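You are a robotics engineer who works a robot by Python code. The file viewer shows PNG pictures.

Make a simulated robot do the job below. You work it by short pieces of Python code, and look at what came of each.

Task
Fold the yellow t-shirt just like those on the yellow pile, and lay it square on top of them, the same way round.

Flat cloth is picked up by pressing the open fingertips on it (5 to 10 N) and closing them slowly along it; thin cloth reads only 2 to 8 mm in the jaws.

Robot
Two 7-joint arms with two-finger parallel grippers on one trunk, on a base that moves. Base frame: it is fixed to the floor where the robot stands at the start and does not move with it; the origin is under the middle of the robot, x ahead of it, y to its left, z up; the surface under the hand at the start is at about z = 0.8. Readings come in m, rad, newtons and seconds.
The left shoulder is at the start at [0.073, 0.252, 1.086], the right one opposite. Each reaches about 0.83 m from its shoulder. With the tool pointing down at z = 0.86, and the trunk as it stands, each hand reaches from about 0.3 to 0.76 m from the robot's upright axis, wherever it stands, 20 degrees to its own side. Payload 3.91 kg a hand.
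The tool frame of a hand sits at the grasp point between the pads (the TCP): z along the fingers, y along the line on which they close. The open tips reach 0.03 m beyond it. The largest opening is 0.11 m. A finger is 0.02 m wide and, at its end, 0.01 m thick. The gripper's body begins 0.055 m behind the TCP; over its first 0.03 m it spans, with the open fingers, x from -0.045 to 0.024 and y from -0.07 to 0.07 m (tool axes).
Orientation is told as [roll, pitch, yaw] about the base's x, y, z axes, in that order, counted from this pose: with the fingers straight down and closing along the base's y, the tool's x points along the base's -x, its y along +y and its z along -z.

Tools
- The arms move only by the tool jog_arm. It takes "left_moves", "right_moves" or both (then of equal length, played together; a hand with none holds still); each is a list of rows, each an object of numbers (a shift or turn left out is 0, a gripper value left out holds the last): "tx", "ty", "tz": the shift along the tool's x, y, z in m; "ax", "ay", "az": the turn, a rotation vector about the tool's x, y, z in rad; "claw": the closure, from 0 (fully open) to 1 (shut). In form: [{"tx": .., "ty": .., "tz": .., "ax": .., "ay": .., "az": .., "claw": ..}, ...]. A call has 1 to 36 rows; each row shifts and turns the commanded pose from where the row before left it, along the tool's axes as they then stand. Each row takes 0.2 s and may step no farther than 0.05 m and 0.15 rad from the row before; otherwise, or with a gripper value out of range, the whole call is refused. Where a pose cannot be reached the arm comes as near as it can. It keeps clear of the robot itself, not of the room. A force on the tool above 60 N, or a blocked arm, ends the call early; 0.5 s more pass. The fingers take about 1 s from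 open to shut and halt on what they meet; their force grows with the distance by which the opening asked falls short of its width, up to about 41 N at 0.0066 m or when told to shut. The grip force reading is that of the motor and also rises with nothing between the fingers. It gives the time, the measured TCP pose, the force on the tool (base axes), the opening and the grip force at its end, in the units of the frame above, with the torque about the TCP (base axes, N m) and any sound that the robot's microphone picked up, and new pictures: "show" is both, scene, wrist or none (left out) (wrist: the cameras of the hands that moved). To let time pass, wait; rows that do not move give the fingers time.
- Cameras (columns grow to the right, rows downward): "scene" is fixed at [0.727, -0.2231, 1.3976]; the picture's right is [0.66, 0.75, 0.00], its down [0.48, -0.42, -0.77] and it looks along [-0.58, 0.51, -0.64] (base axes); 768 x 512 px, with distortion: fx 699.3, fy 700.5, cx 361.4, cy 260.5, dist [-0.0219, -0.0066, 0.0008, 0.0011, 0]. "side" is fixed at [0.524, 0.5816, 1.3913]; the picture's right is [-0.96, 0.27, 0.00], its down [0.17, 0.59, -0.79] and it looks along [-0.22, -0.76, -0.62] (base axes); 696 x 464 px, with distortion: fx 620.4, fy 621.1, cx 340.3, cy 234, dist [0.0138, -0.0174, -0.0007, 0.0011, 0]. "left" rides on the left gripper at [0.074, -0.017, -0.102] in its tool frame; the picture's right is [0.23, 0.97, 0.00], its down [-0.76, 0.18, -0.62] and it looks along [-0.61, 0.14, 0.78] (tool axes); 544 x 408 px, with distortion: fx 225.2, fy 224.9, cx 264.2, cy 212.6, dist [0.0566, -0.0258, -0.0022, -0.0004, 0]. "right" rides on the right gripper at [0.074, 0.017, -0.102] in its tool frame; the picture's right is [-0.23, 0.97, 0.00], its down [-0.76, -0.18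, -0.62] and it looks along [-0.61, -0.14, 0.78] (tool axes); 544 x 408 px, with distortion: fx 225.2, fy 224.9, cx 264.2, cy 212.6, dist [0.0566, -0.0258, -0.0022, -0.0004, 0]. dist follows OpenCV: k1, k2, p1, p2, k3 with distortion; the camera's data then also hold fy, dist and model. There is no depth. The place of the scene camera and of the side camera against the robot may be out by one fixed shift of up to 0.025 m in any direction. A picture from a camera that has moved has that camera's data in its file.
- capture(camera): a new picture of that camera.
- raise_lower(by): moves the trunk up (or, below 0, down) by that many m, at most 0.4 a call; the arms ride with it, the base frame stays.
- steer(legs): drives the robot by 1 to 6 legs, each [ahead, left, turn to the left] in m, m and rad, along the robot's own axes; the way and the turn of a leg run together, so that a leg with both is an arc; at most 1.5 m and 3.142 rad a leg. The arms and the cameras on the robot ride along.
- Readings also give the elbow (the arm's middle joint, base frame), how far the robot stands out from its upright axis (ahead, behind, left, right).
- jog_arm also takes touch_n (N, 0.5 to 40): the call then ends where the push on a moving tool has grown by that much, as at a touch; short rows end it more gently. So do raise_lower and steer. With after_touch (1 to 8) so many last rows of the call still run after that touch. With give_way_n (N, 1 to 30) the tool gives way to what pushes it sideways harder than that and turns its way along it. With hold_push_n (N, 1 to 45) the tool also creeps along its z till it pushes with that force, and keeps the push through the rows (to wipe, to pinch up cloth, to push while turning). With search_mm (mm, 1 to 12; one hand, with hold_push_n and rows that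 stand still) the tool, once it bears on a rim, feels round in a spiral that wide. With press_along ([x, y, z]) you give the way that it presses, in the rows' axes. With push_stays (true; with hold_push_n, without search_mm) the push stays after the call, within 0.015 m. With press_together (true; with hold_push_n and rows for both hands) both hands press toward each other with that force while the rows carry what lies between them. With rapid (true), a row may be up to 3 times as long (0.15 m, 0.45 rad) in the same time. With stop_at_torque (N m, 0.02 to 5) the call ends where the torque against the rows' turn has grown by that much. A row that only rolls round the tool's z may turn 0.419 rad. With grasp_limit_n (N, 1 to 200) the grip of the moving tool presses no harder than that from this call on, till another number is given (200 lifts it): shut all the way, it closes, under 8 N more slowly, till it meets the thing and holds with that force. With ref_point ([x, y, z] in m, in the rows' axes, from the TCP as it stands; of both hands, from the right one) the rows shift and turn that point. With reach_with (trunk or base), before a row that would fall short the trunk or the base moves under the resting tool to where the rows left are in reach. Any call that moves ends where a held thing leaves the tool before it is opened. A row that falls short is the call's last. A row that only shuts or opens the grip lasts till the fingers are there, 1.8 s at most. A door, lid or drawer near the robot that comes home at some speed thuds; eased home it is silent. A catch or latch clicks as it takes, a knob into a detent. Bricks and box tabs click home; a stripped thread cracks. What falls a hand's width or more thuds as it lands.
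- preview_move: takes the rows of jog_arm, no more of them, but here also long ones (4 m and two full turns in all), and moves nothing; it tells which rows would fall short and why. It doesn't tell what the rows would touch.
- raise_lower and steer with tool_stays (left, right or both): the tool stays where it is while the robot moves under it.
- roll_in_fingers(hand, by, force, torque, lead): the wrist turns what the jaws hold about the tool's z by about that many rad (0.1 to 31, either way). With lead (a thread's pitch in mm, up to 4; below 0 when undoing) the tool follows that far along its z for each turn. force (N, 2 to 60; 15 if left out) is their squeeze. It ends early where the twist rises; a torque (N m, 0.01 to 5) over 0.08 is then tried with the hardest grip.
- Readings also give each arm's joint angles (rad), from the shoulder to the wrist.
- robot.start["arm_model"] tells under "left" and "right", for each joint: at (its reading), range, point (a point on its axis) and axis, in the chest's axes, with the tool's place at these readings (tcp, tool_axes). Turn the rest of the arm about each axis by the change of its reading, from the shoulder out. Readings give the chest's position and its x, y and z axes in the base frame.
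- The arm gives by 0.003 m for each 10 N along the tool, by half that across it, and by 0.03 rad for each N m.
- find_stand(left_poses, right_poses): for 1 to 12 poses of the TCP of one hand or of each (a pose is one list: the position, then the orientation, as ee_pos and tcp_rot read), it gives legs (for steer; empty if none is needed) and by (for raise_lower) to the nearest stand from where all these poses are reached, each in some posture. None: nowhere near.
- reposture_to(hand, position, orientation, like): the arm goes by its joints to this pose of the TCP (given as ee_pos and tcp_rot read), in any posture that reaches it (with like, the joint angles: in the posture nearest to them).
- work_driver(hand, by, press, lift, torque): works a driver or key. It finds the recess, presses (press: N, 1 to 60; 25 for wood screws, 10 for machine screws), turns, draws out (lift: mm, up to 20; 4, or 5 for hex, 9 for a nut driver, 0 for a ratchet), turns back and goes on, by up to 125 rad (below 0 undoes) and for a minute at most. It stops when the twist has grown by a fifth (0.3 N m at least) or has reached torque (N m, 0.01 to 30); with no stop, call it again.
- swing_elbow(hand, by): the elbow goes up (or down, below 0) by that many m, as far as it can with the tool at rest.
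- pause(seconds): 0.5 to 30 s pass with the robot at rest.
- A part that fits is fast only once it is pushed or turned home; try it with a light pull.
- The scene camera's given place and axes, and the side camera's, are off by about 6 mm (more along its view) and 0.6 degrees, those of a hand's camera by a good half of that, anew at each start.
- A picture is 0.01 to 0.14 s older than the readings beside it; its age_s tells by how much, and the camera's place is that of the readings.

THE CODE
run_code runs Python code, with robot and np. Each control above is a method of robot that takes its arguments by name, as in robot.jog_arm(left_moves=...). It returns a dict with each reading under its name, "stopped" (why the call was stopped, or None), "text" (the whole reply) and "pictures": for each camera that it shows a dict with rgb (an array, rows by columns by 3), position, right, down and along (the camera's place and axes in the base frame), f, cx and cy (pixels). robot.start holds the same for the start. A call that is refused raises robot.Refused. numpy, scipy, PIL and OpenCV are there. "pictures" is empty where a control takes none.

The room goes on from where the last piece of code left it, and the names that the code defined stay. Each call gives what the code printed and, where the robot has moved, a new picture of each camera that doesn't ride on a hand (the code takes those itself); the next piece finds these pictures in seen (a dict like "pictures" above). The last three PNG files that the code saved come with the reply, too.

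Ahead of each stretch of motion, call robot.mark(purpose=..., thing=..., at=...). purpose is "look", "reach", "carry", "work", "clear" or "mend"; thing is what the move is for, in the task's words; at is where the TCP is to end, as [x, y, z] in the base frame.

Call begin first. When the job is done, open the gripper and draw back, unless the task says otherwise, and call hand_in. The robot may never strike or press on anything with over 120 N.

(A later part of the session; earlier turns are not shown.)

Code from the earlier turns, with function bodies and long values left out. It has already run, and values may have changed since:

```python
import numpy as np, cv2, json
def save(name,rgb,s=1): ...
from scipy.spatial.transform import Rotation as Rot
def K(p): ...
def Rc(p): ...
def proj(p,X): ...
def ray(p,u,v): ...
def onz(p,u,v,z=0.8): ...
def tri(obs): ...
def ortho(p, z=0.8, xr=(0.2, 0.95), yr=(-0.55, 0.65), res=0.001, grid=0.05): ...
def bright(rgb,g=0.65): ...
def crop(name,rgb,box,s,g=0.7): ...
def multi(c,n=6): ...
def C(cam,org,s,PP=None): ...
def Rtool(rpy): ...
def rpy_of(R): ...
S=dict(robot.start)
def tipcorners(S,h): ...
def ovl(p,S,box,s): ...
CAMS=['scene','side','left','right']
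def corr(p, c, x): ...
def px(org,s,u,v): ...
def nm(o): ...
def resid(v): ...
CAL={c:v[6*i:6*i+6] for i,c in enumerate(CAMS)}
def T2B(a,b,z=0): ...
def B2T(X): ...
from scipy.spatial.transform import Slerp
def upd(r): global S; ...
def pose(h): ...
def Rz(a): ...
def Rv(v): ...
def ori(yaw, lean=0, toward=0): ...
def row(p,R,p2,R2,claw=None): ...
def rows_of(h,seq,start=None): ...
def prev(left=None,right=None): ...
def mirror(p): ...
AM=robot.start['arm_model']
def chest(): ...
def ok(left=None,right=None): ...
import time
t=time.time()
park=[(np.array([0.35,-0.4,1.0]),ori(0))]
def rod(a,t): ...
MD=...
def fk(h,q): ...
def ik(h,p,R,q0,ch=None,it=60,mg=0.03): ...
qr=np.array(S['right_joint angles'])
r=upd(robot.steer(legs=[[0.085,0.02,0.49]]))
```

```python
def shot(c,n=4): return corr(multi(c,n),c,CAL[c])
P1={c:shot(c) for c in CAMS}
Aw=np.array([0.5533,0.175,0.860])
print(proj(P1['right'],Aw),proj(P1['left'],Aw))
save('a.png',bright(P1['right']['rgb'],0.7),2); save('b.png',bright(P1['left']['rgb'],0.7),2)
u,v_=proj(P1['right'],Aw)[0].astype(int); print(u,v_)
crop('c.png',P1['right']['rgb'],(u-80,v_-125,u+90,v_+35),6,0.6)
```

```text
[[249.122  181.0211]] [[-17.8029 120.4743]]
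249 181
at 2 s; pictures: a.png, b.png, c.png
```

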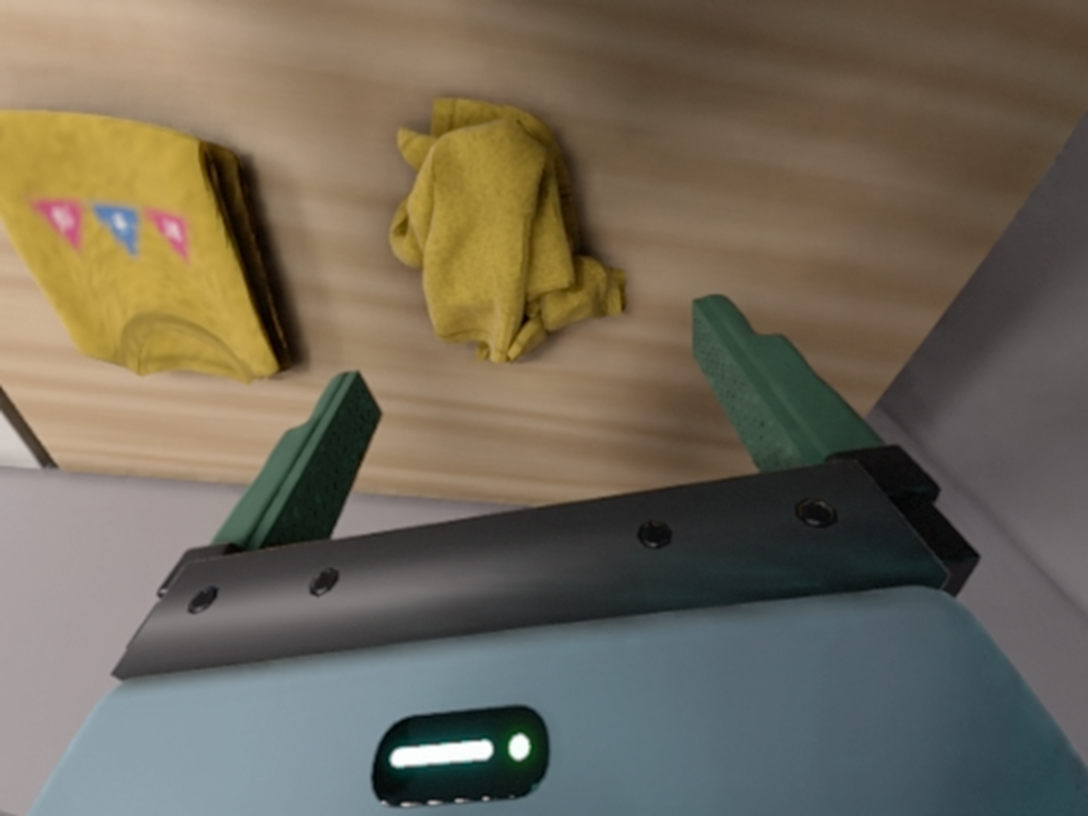

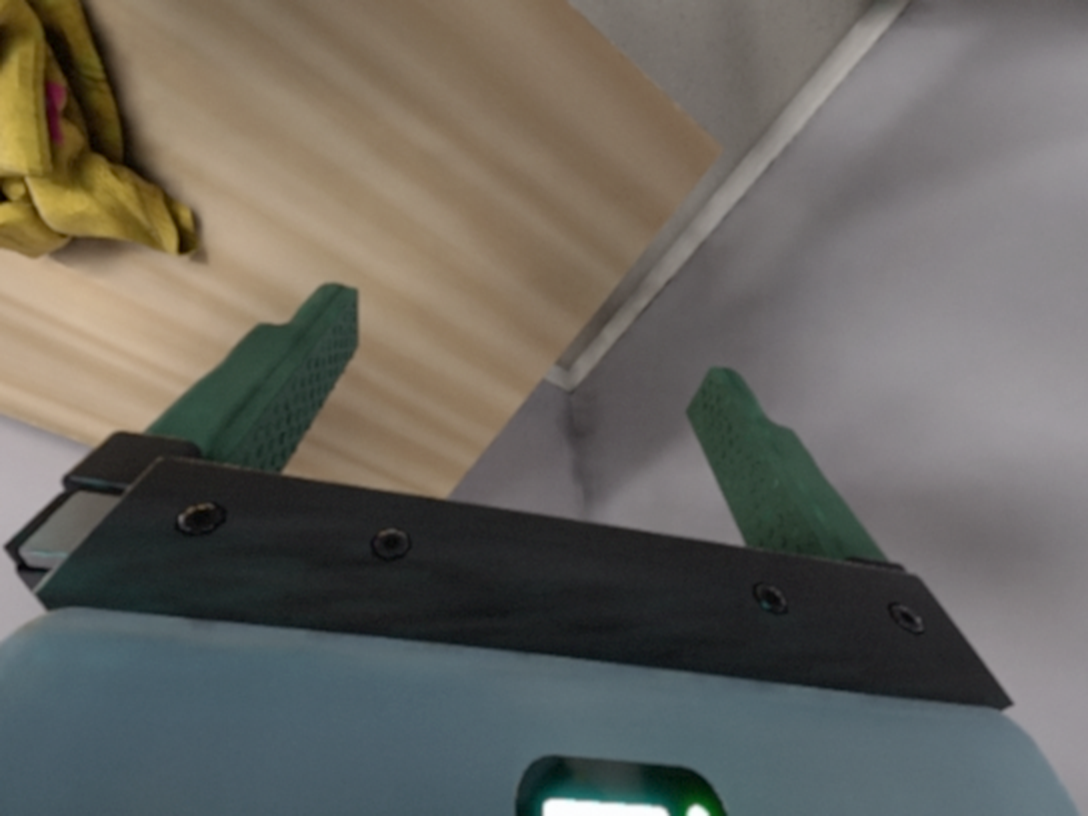

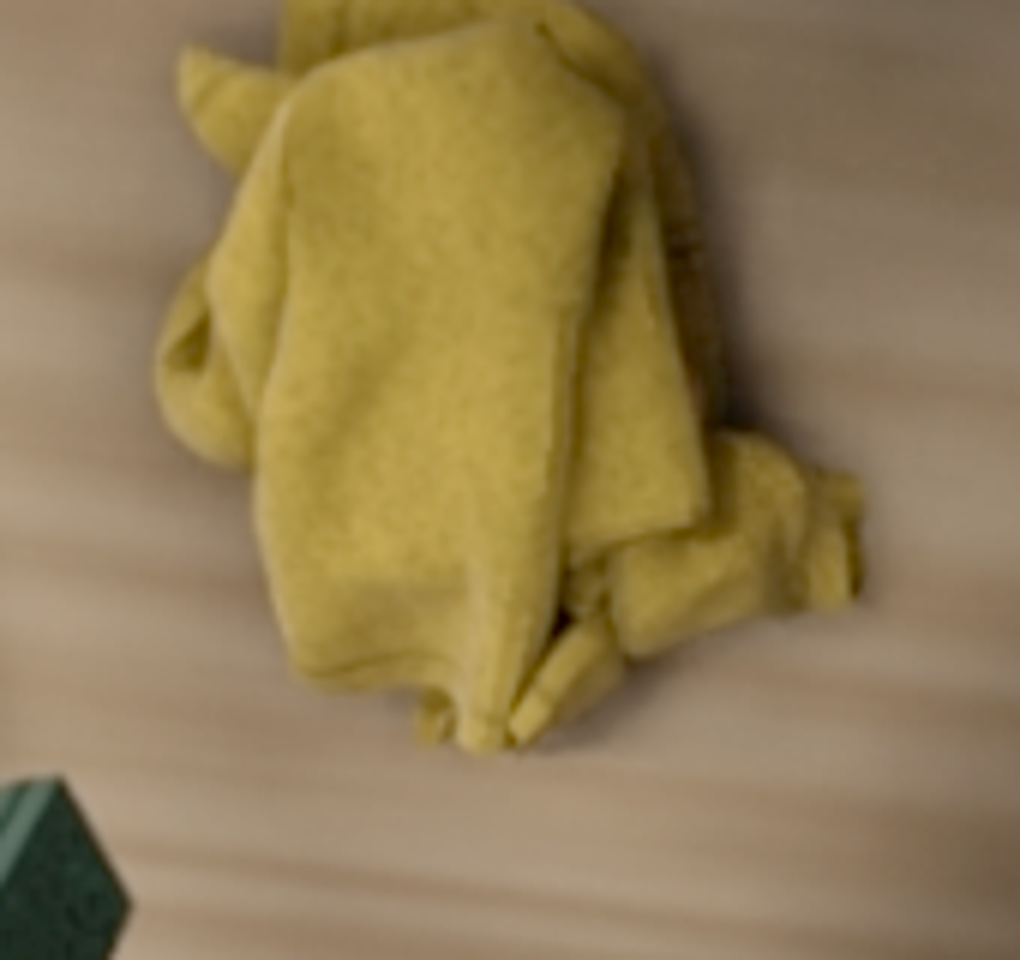

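```python
from scipy.interpolate import PchipInterpolator, CubicSpline
def claw_now(h): return CL[h]
CL={'left':0.0,'right':0.0}
def dense(h,wps,M=400,start=None):
    # wps: list of (pos,R[,claw]); returns samples over u in [0,len(wps)]
    p,R=start or pose(h); Ps=[p];Rs=[R];cs=[CL[h]]
    for w in wps:
        Ps.append(np.array(w[0],float));Rs.append(w[1] if w[1] is not None else Rs[-1]);cs.append(w[2] if len(w)>2 and w[2] is not None else cs[-1])
    return np.array(Ps),Rs,np.array(cs)
def plan(left=None,right=None,v=0.2,w=0.6,nmin=2,smooth=True):
    H={h:dense(h,x) for h,x in(('left',left),('right',right)) if x}
    n=len(next(iter(H.values()))[0])-1
    seg=np.zeros(n)
    for h,(Ps,Rs,cs) in H.items():
        for i in range(n):
            seg[i]=max(seg[i],np.linalg.norm(Ps[i+1]-Ps[i])/v,Rot.from_matrix(Rs[i].T@Rs[i+1]).magnitude()/w,abs(cs[i+1]-cs[i])*0.9,0.02)
    kn=np.r_[0,np.cumsum(seg)]; T=kn[-1]
    N=max(nmin,int(np.ceil(T/0.2))+2)
    while True:
        # trapezoid speed profile
        sp=np.minimum(1,np.minimum(np.arange(N)+1,N-np.arange(N))/2.5); u=np.minimum(np.cumsum(sp)/sp.sum()*T,T)
        out={};good=True
        for h,(Ps,Rs,cs) in H.items():
            pp=PchipInterpolator(kn,Ps)(u) if(smooth and n>1) else np.array([np.interp(u,kn,Ps[:,k]) for k in range(3)]).T
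            RR=Slerp(kn,Rot.from_matrix(np.array(Rs)))(u).as_matrix(); cc=np.interp(u,kn,cs)
            seq=list(zip(pp,RR,cc)); rows=rows_of(h,seq); out[h]=(seq,rows)
            for d in rows:
                if np.linalg.norm([d['tx'],d['ty'],d['tz']])>0.0495 or np.linalg.norm([d['ax'],d['ay'],d['az']])>0.148: good=False
        if good: return out
        N+=1
def brief(r):
    print('t',r.get('time'),'stopped:',r['stopped'])
    for h in('left','right'):
        print(h,'p',r[h+'_ee_pos'],'rpy',np.round(np.degrees(r[h+'_tcp_rot']),1),'F',r[h+'_wrist_force'],'w',r[h+'_gripper_width'],'gf',r[h+'_gripper_force'],'q',r[h+'_joint angles'])
    for k in r:
        if not(k.startswith('left_') or k.startswith('right_')) and k not in('stopped','text','time','pictures','trunk travel left (down, up)','robot x, y, heading','stands out','chest position','chest axes'): print(k,r[k])
def check(pl):
    r=robot.preview_move(**{h+'_moves':x[1][:36] for h,x in pl.items()})
    bad=[k+': '+str(r[k]) for k in r if 'short' in k and r[k]]
    return bad,r
def go(left=None,right=None,v=0.2,w=0.6,dry=False,force=False,nmin=2,smooth=True,tail=0,quiet=False,**kw):
    pl=plan(left,right,v,w,nmin,smooth)
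    N=len(next(iter(pl.values()))[1])
    bad,r=check(pl)
    if dry or(bad and not force):
        print('rows',N,r['text']); 
        if not dry: raise RuntimeError('not moved')
        return pl
    assert N+tail<=36,N
    r=upd(robot.jog_arm(**{h+'_moves':x[1]+[{}]*tail for h,x in pl.items()},**kw))
    if not r['stopped']:
        for h,x in pl.items(): CL[h]=float(x[0][-1][2])
    else:
        for h in pl: CL[h]=float(np.clip(1-r[h+'_gripper_width']/0.11,0,1)) if CL[h]<0.99 else CL[h]
    if not quiet: brief(r)
    return r
def cw(width): return 1-width/0.11
pl=go(right=[([0.545,0.168,0.94],ori(0),cw(0.04))],dry=True)
```

```text
rows 8 every row is in reach
at 2 s; pictures: scene, side
```

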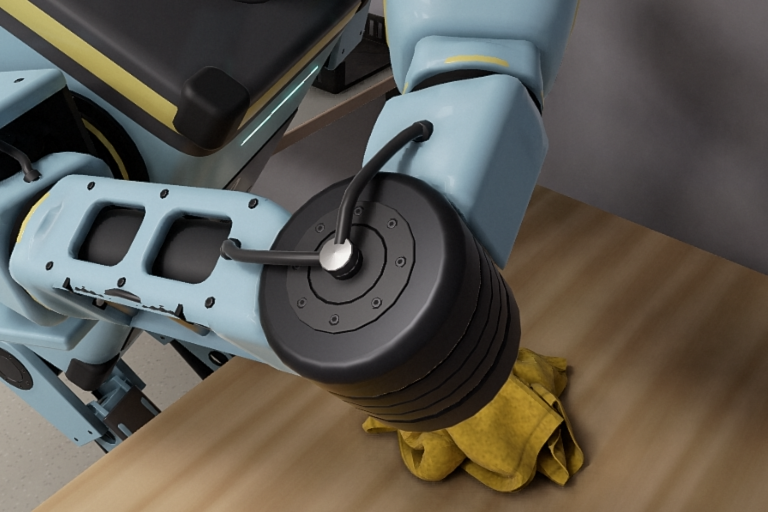

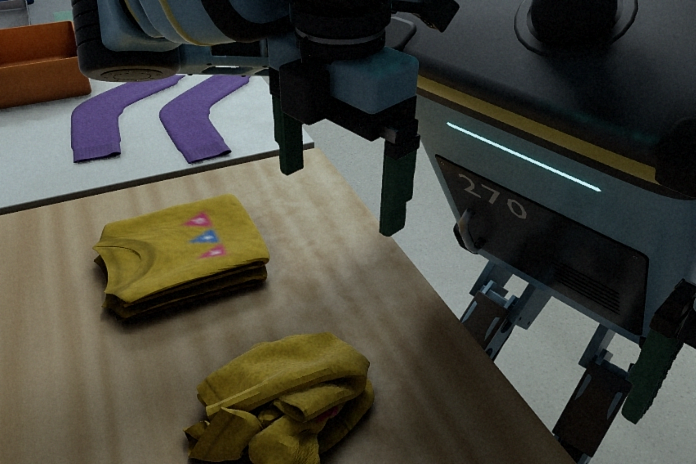

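```python
robot.mark(purpose='reach',thing='hem corner of the yellow t-shirt',at=[0.54,0.168,0.87])
r=go(right=[([0.54,0.166,0.925],ori(0),cw(0.04))])
P2={c:shot(c) for c in('right','scene','side')}
def around(name,p,X,hw,hh,s,g=0.6):
    u,v_=proj(p,X)[0].astype(int); H,W=p['rgb'].shape[:2]
    x0=int(np.clip(u-hw,0,W-2*hw));y0=int(np.clip(v_-hh,0,H-2*hh))
    print(name,'org',(x0,y0),'s',s)
    crop(name,p['rgb'],(x0,y0,x0+2*hw,y0+2*hh),s,g)
    return lambda u,v:(p,x0+u/s-0.5,y0+v/s-0.5)
fa=around('a.png',P2['right'],Aw,130,110,4.5); fb=around('b.png',P2['scene'],Aw,110,100,5); fc=around('c.png',P2['side'],Aw,90,80,6,0.45)
```

```text
t 4.1 stopped: None
left p [0.2669, 0.4545, 1.0924] rpy [ 0.1  0.3 28.3] F [0.2, 0.0, 0.2] w 0.11 gf 0.0 q [0.29, 2.283, 0.651, 2.164, 2.314, -1.429, 0.859]
right p [0.5407, 0.1671, 0.9248] rpy [0.  0.2 0. ] F [-0.4, 0.3, -0.3] w 0.04 gf 0.0 q [2.15, 0.553, -1.546, 1.89, -1.515, 1.604, -1.306]
right joints allow a turn about the tool's z of [4.363, -1.571]
a.png org (145, 60) s 4.5
b.png org (451, 312) s 5
c.png org (115, 304) s 6
at 4 s; pictures: scene, side, a.png, b.png, c.png
```

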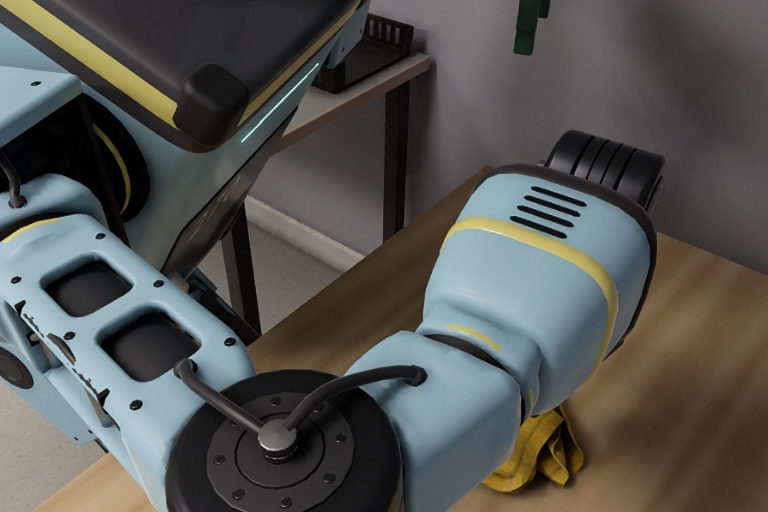

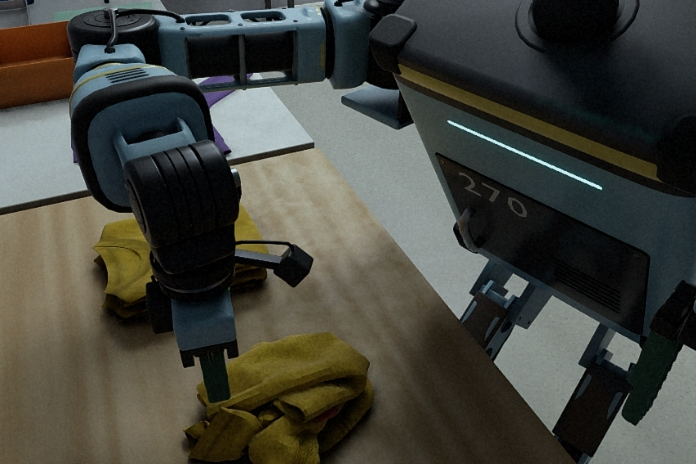

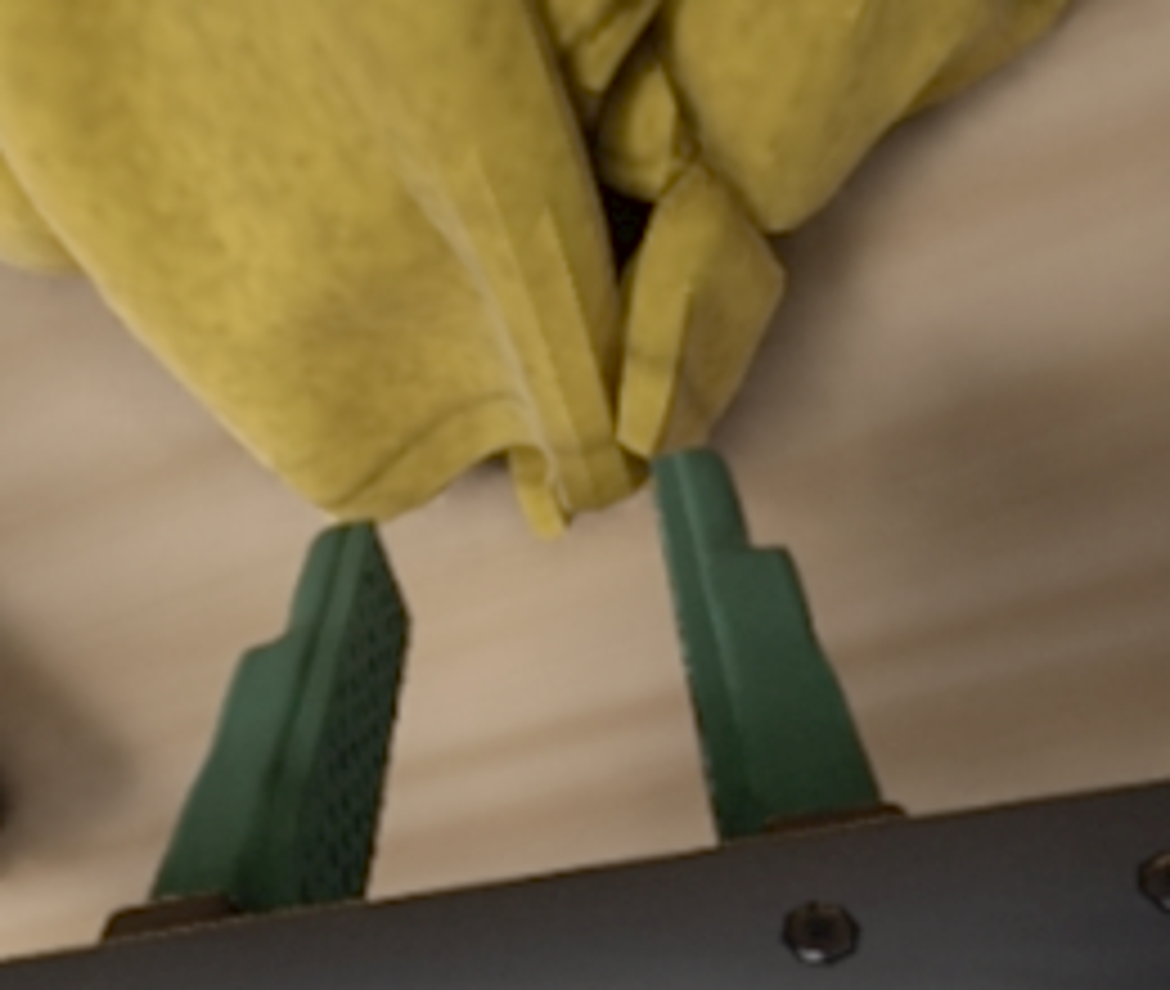

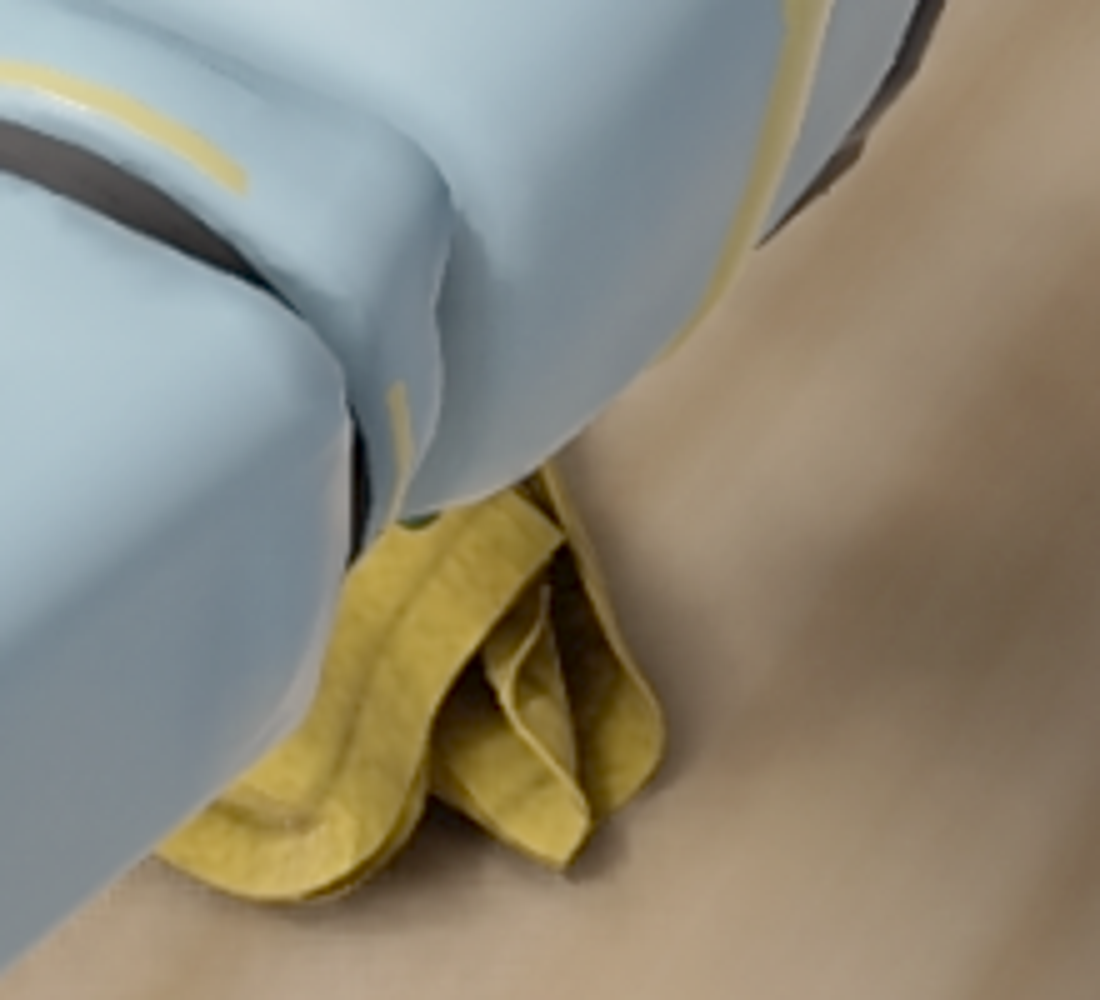

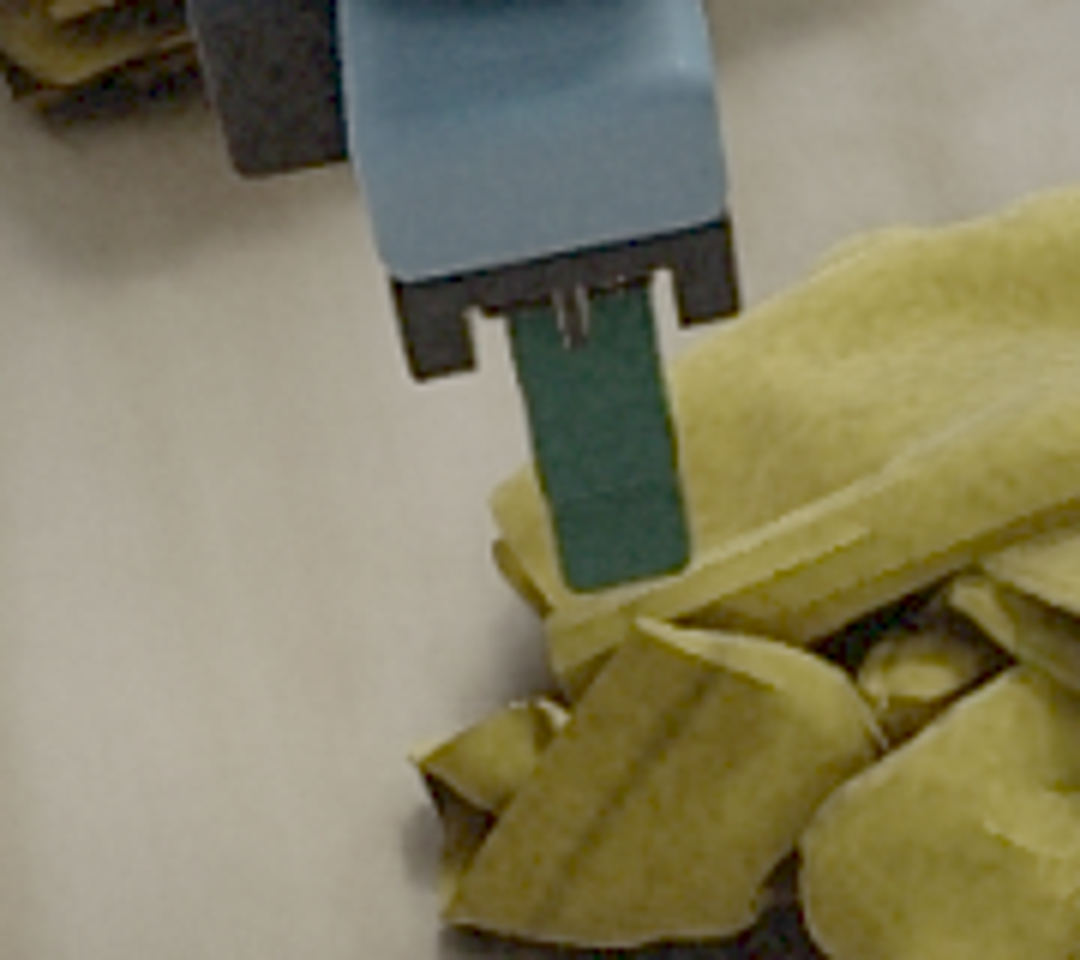

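```python
print('A',*tri([fa(568,508),fc(550,625),fb(565,535)]))
print('A lower',*tri([fa(628,485),fc(560,675)]))
print('B',*tri([fa(652,455),fc(640,620)]))
print('B stitch',*tri([fa(672,365),fc(712,668)]))
print('B back',*tri([fa(688,290),fc(780,688)]))
print('A seam',*tri([fa(548,205),fc(868,528)]))
for z in(0.85,0.86):
    print(z,[onz(*fa(u,v),z) for u,v in((618,440),(625,280),(625,215),(655,205),(600,190),(615,350),(575,380),(520,390))])
save('a.png',ortho(P2['right'],0.857,(0.47,0.6),(0.11,0.25),0.00015,0.01))
```

```text
A [0.5539 0.1736 0.8607] [0.0024 0.0017 0.0019]
A lower [0.5528 0.1829 0.8578] [0.0006 0.0006]
B [0.5391 0.1882 0.8749] [0.0012 0.0012]
B stitch [0.529  0.1937 0.8658] [0.0011 0.0011]
B back [0.5191 0.198  0.8626] [0.0013 0.0013]
A seam [0.5002 0.1797 0.8744] [0.0007 0.0007]
0.85 [array([0.548 , 0.1821, 0.85  ]), array([0.5204, 0.1883, 0.85  ]), array([0.5106, 0.1901, 0.85  ]), array([0.5103, 0.195 , 0.85  ]), array([0.5061, 0.1868, 0.85  ]), array([0.5315, 0.1846, 0.85  ]), array([0.5351, 0.1767, 0.85  ]), array([0.5347, 0.1667, 0.85  ])]
0.86 [array([0.5434, 0.1824, 0.86  ]), array([0.5173, 0.1882, 0.86  ]), array([0.5081, 0.1899, 0.86  ]), array([0.5078, 0.1945, 0.86  ]), array([0.5039, 0.1868, 0.86  ]), array([0.5278, 0.1847, 0.86  ]), array([0.5312, 0.1773, 0.86  ]), array([0.5308, 0.1679, 0.86  ])]
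at 4 s; pictures: a.png
```

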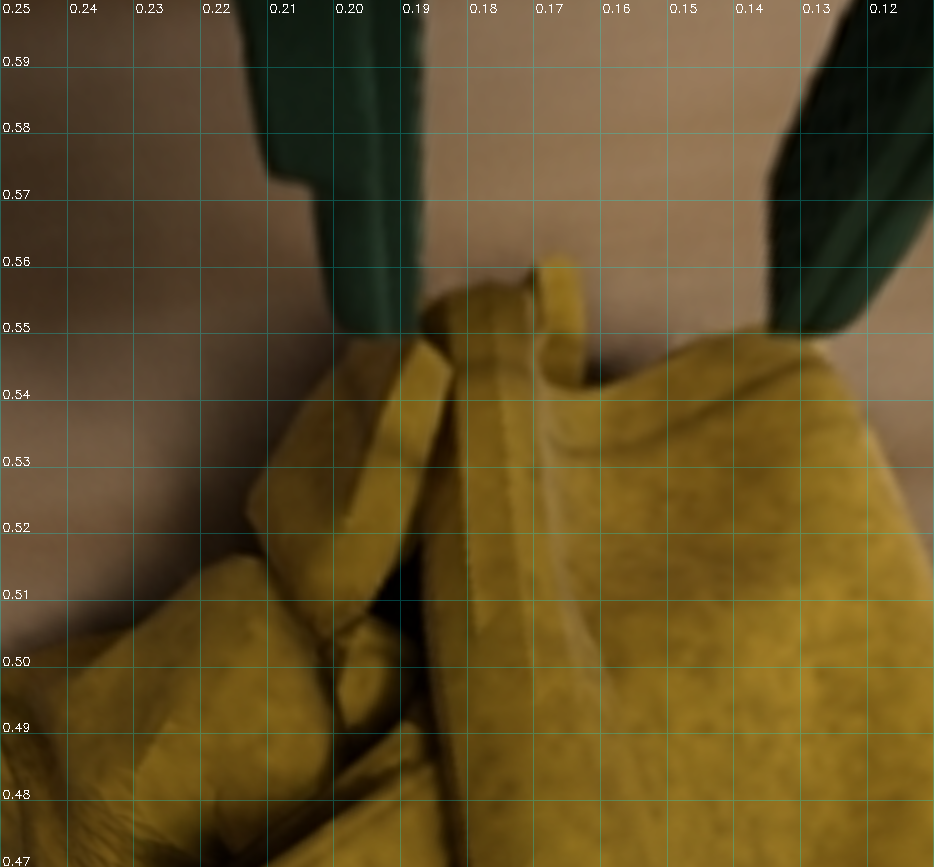

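```python
def curve_match(f1,pts1,f2,pts2):
    pts2=np.array(pts2,float); t=np.linspace(0,len(pts2)-1,80); d2=np.c_[np.interp(t,range(len(pts2)),pts2[:,0]),np.interp(t,range(len(pts2)),pts2[:,1])]
    for a in pts1:
        best=min(((tri([f1(*a),f2(*b)]),b) for b in d2),key=lambda x:x[0][1].sum()); print(a,best[0][0],best[0][1],best[1].round())
curve_match(fb,[(480,515),(440,560),(400,620),(370,680),(345,745),(312,812)],fa,[(600,445),(555,450),(520,400),(480,400),(430,425),(380,465),(335,505)])
print(*tri([fb(312,812),fa(335,505)]))
```

```text
(480, 515) [0.5406 0.1699 0.8578] [0. 0.] [545. 435.]
(440, 560) [0.5377 0.1649 0.8461] [0.0001 0.0001] [515. 400.]
(400, 620) [0.5395 0.1512 0.8421] [0. 0.] [448. 416.]
(370, 680) [0.5461 0.1326 0.848 ] [0. 0.] [362. 481.]
(345, 745) [0.551  0.123  0.8427] [0.0016 0.0016] [335. 505.]
(312, 812) [0.554  0.1172 0.831 ] [0.0046 0.0046] [335. 505.]
[0.554  0.1172 0.831 ] [0.0046 0.0046]
at 4 s; pictures: none, as the robot has not moved
```

```python
r=go(right=[([0.513,0.171,0.908],ori(2),cw(0.034)),([0.514,0.171,0.882],ori(2)),([0.533,0.166,0.876],ori(2))],v=0.05)
P3={c:shot(c) for c in('right','side')}
fa=around('a.png',P3['right'],Aw,130,110,4.5); fc=around('c.png',P3['side'],Aw,90,80,6,0.45)
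```

```text
t 6.4 stopped: None
left p [0.2671, 0.4545, 1.0925] rpy [ 0.1  0.3 28.3] F [0.1, 0.0, 0.2] w 0.11 gf 0.0 q [0.29, 2.283, 0.651, 2.164, 2.314, -1.429, 0.859]
right p [0.5331, 0.1651, 0.8757] rpy [ 0.2 -0.1  1.9] F [-0.7, 0.2, 0.2] w 0.0349 gf 0.1 q [2.066, 0.557, -1.595, 1.923, -1.62, 1.538, -1.309]
right joints allow a turn about the tool's z of [4.363, -1.571]
a.png org (151, 105) s 4.5
c.png org (115, 304) s 6
at 7 s; pictures: scene, side, a.png, c.png
```

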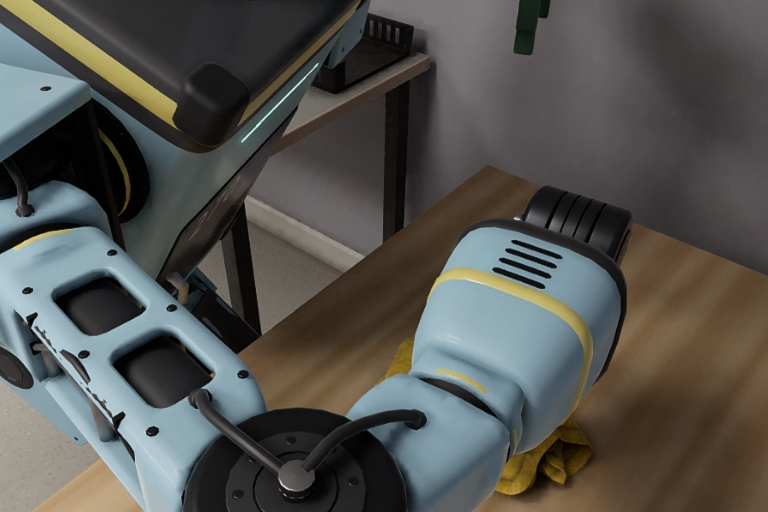

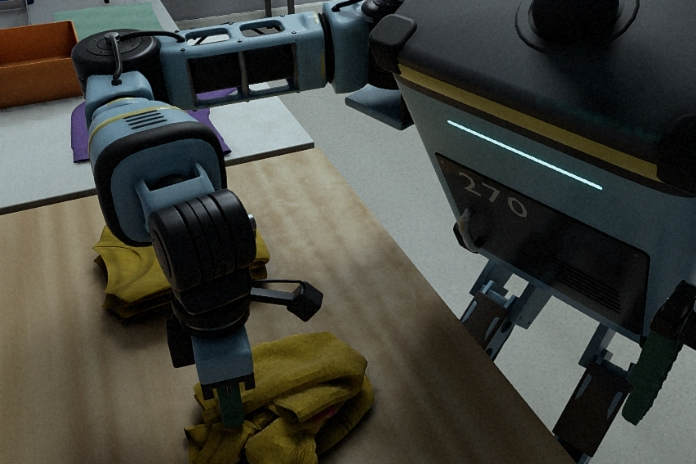

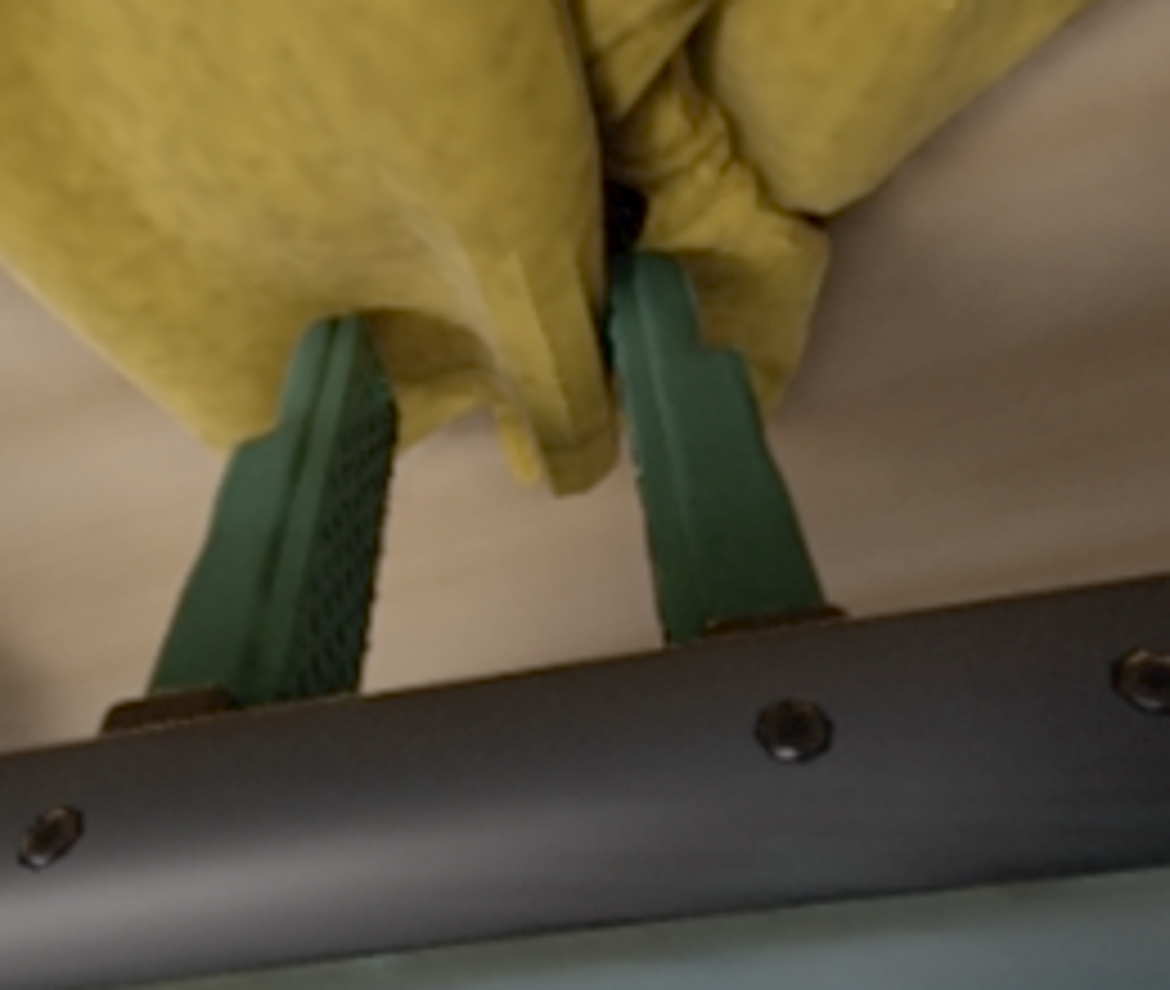

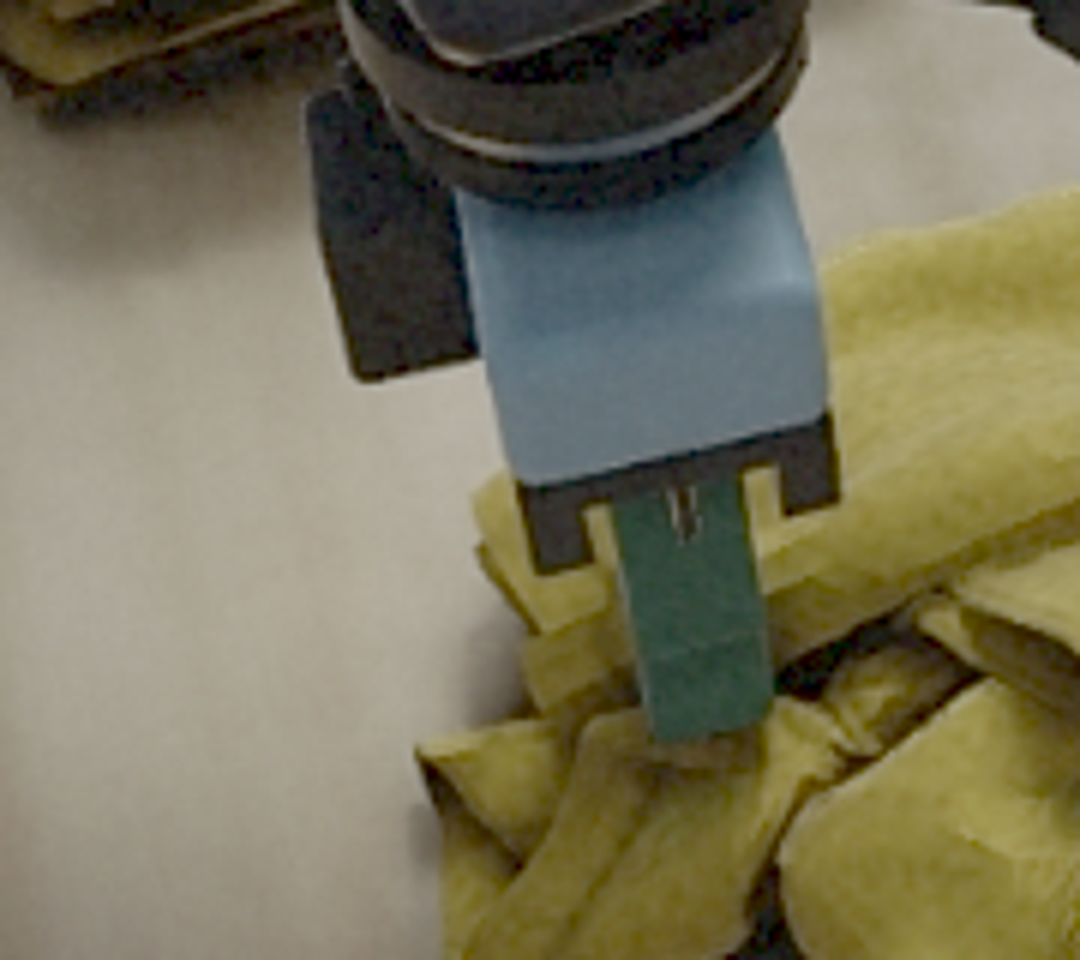

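```python
r=go(right=[([0.541,0.168,0.877],ori(2),cw(0.028)),([0.541,0.169,0.877],ori(2),1.0)],v=0.04,tail=2)
robot.mark(purpose='work',thing='yellow t-shirt',at=[0.56,0.12,0.95])
r=go(right=[([0.555,0.135,0.94],ori(8))],v=0.1)
P3={c:shot(c) for c in('right','side')}
fa=around('a.png',P3['right'],[0.53,0.16,0.86],150,110,4); fc=around('c.png',P3['side'],Aw,110,90,5,0.45)
```

```text
t 8.4 stopped: None
left p [0.267, 0.4545, 1.0925] rpy [ 0.1  0.3 28.3] F [0.0, 0.0, 0.1] w 0.11 gf 0.1 q [0.29, 2.283, 0.651, 2.164, 2.314, -1.429, 0.859]
right p [0.5408, 0.1697, 0.8776] rpy [ 0.1 -0.1  2. ] F [-0.5, 0.4, 0.0] w 0.0032 gf 40.9 q [2.068, 0.548, -1.59, 1.888, -1.614, 1.543, -1.337]
right joints allow a turn about the tool's z of [4.363, -1.571]
t 10.1 stopped: None
left p [0.2671, 0.4547, 1.0923] rpy [ 0.1  0.4 28.3] F [0.2, -0.1, 0.8] w 0.11 gf 0.1 q [0.298, 2.283, 0.654, 2.159, 2.321, -1.44, 0.857]
right p [0.5549, 0.1352, 0.9395] rpy [-0.4  0.2  8.1] F [-0.1, 0.6, 0.3] w 0.0032 gf 40.8 q [2.192, 0.651, -1.534, 1.937, -1.475, 1.635, -1.494]
right joints allow a turn about the tool's z of [4.538, -1.396]
a.png org (141, 5) s 4
c.png org (95, 284) s 5
at 10 s; pictures: scene, side, a.png, c.png
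```

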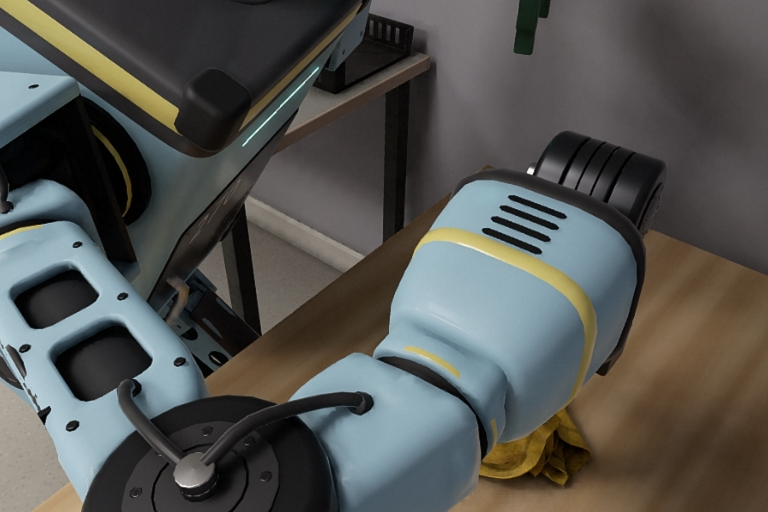

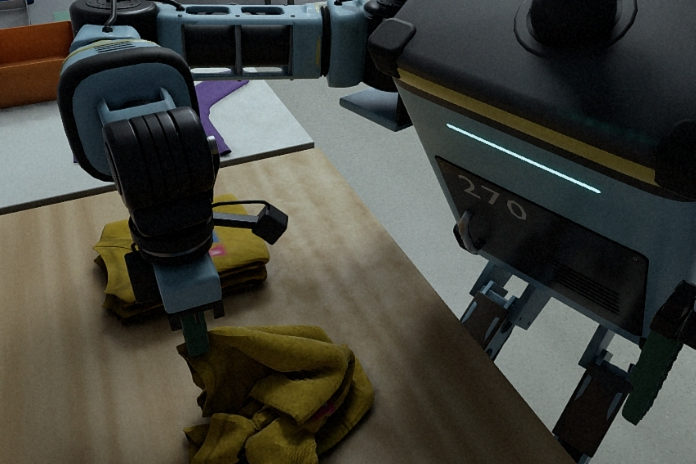

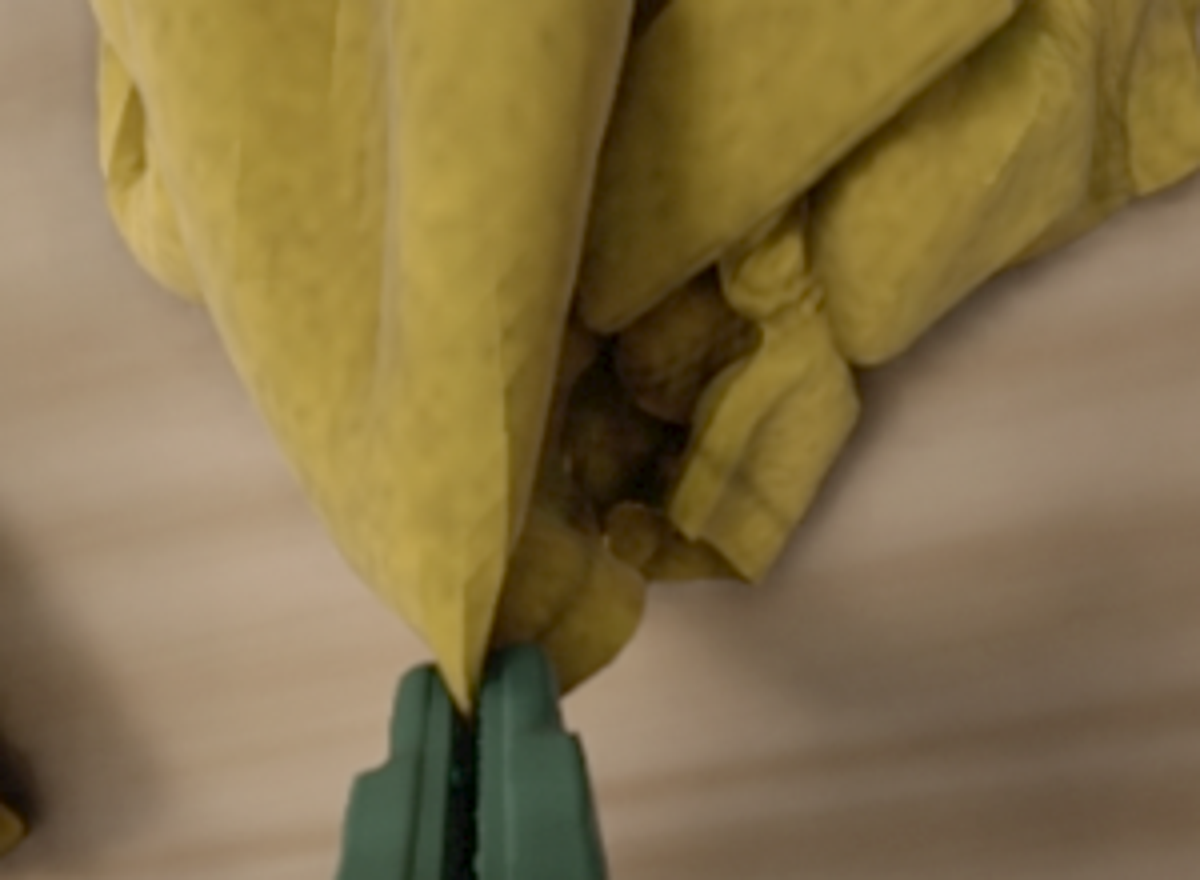

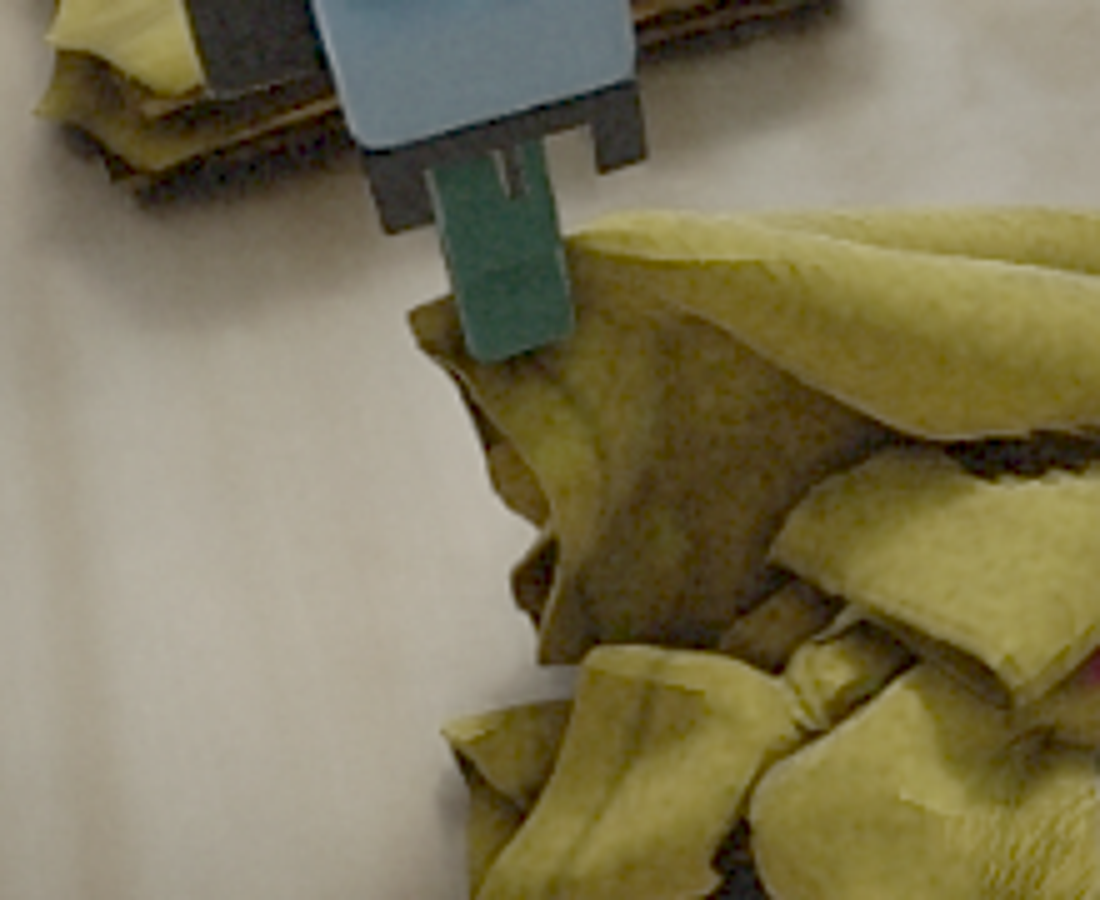

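```python
robot.mark(purpose='work',thing='yellow t-shirt',at=[0.565,0.05,0.955])
r=go(right=[([0.565,0.05,0.955],ori(10,20,100))],v=0.1)
P3={c:shot(c) for c in('right','side')}
fa=around('a.png',P3['right'],[0.52,0.16,0.85],150,110,4); fc=around('c.png',P3['side'],Aw,130,100,4.5,0.45)
qr=np.array(S['right_joint angles']); mir=np.array([1,1,-1,1,-1,-1,-1])
for q0 in (qr*mir,):
    q,e,pts=ik('left',[0.52,0.21,0.96],ori(-15),q0); print(q,e,pts)
```

```text
t 12.2 stopped: None
left p [0.267, 0.4544, 1.0926] rpy [ 0.   0.3 28.3] F [0.0, -0.2, -0.2] w 0.11 gf 0.1 q [0.298, 2.283, 0.654, 2.159, 2.321, -1.44, 0.857]
right p [0.5649, 0.0494, 0.9555] rpy [20.  -0.3 10.1] F [-0.1, 0.3, 0.2] w 0.0032 gf 41.1 q [2.089, 1.122, -1.382, 2.194, -1.422, 1.37, -1.745]
right joints allow a turn about the tool's z of [4.712, -1.222]
a.png org (184, 0) s 4
c.png org (75, 264) s 4.5
[ 2.9371 -0.3714  2.5356  2.4833  1.5795  1.2611  0.6377] 0.3737464685680603 [[0.0525 0.2336 1.0852]
 [0.0191 0.2951 1.0852]
 [0.0916 0.2933 1.1538]
 [0.273  0.3136 1.3016]
 [0.2636 0.3837 1.2271]
 [0.1948 0.4919 1.0622]
 [0.2188 0.471  1.0173]]
at 16 s; pictures: scene, side, a.png, c.png
```

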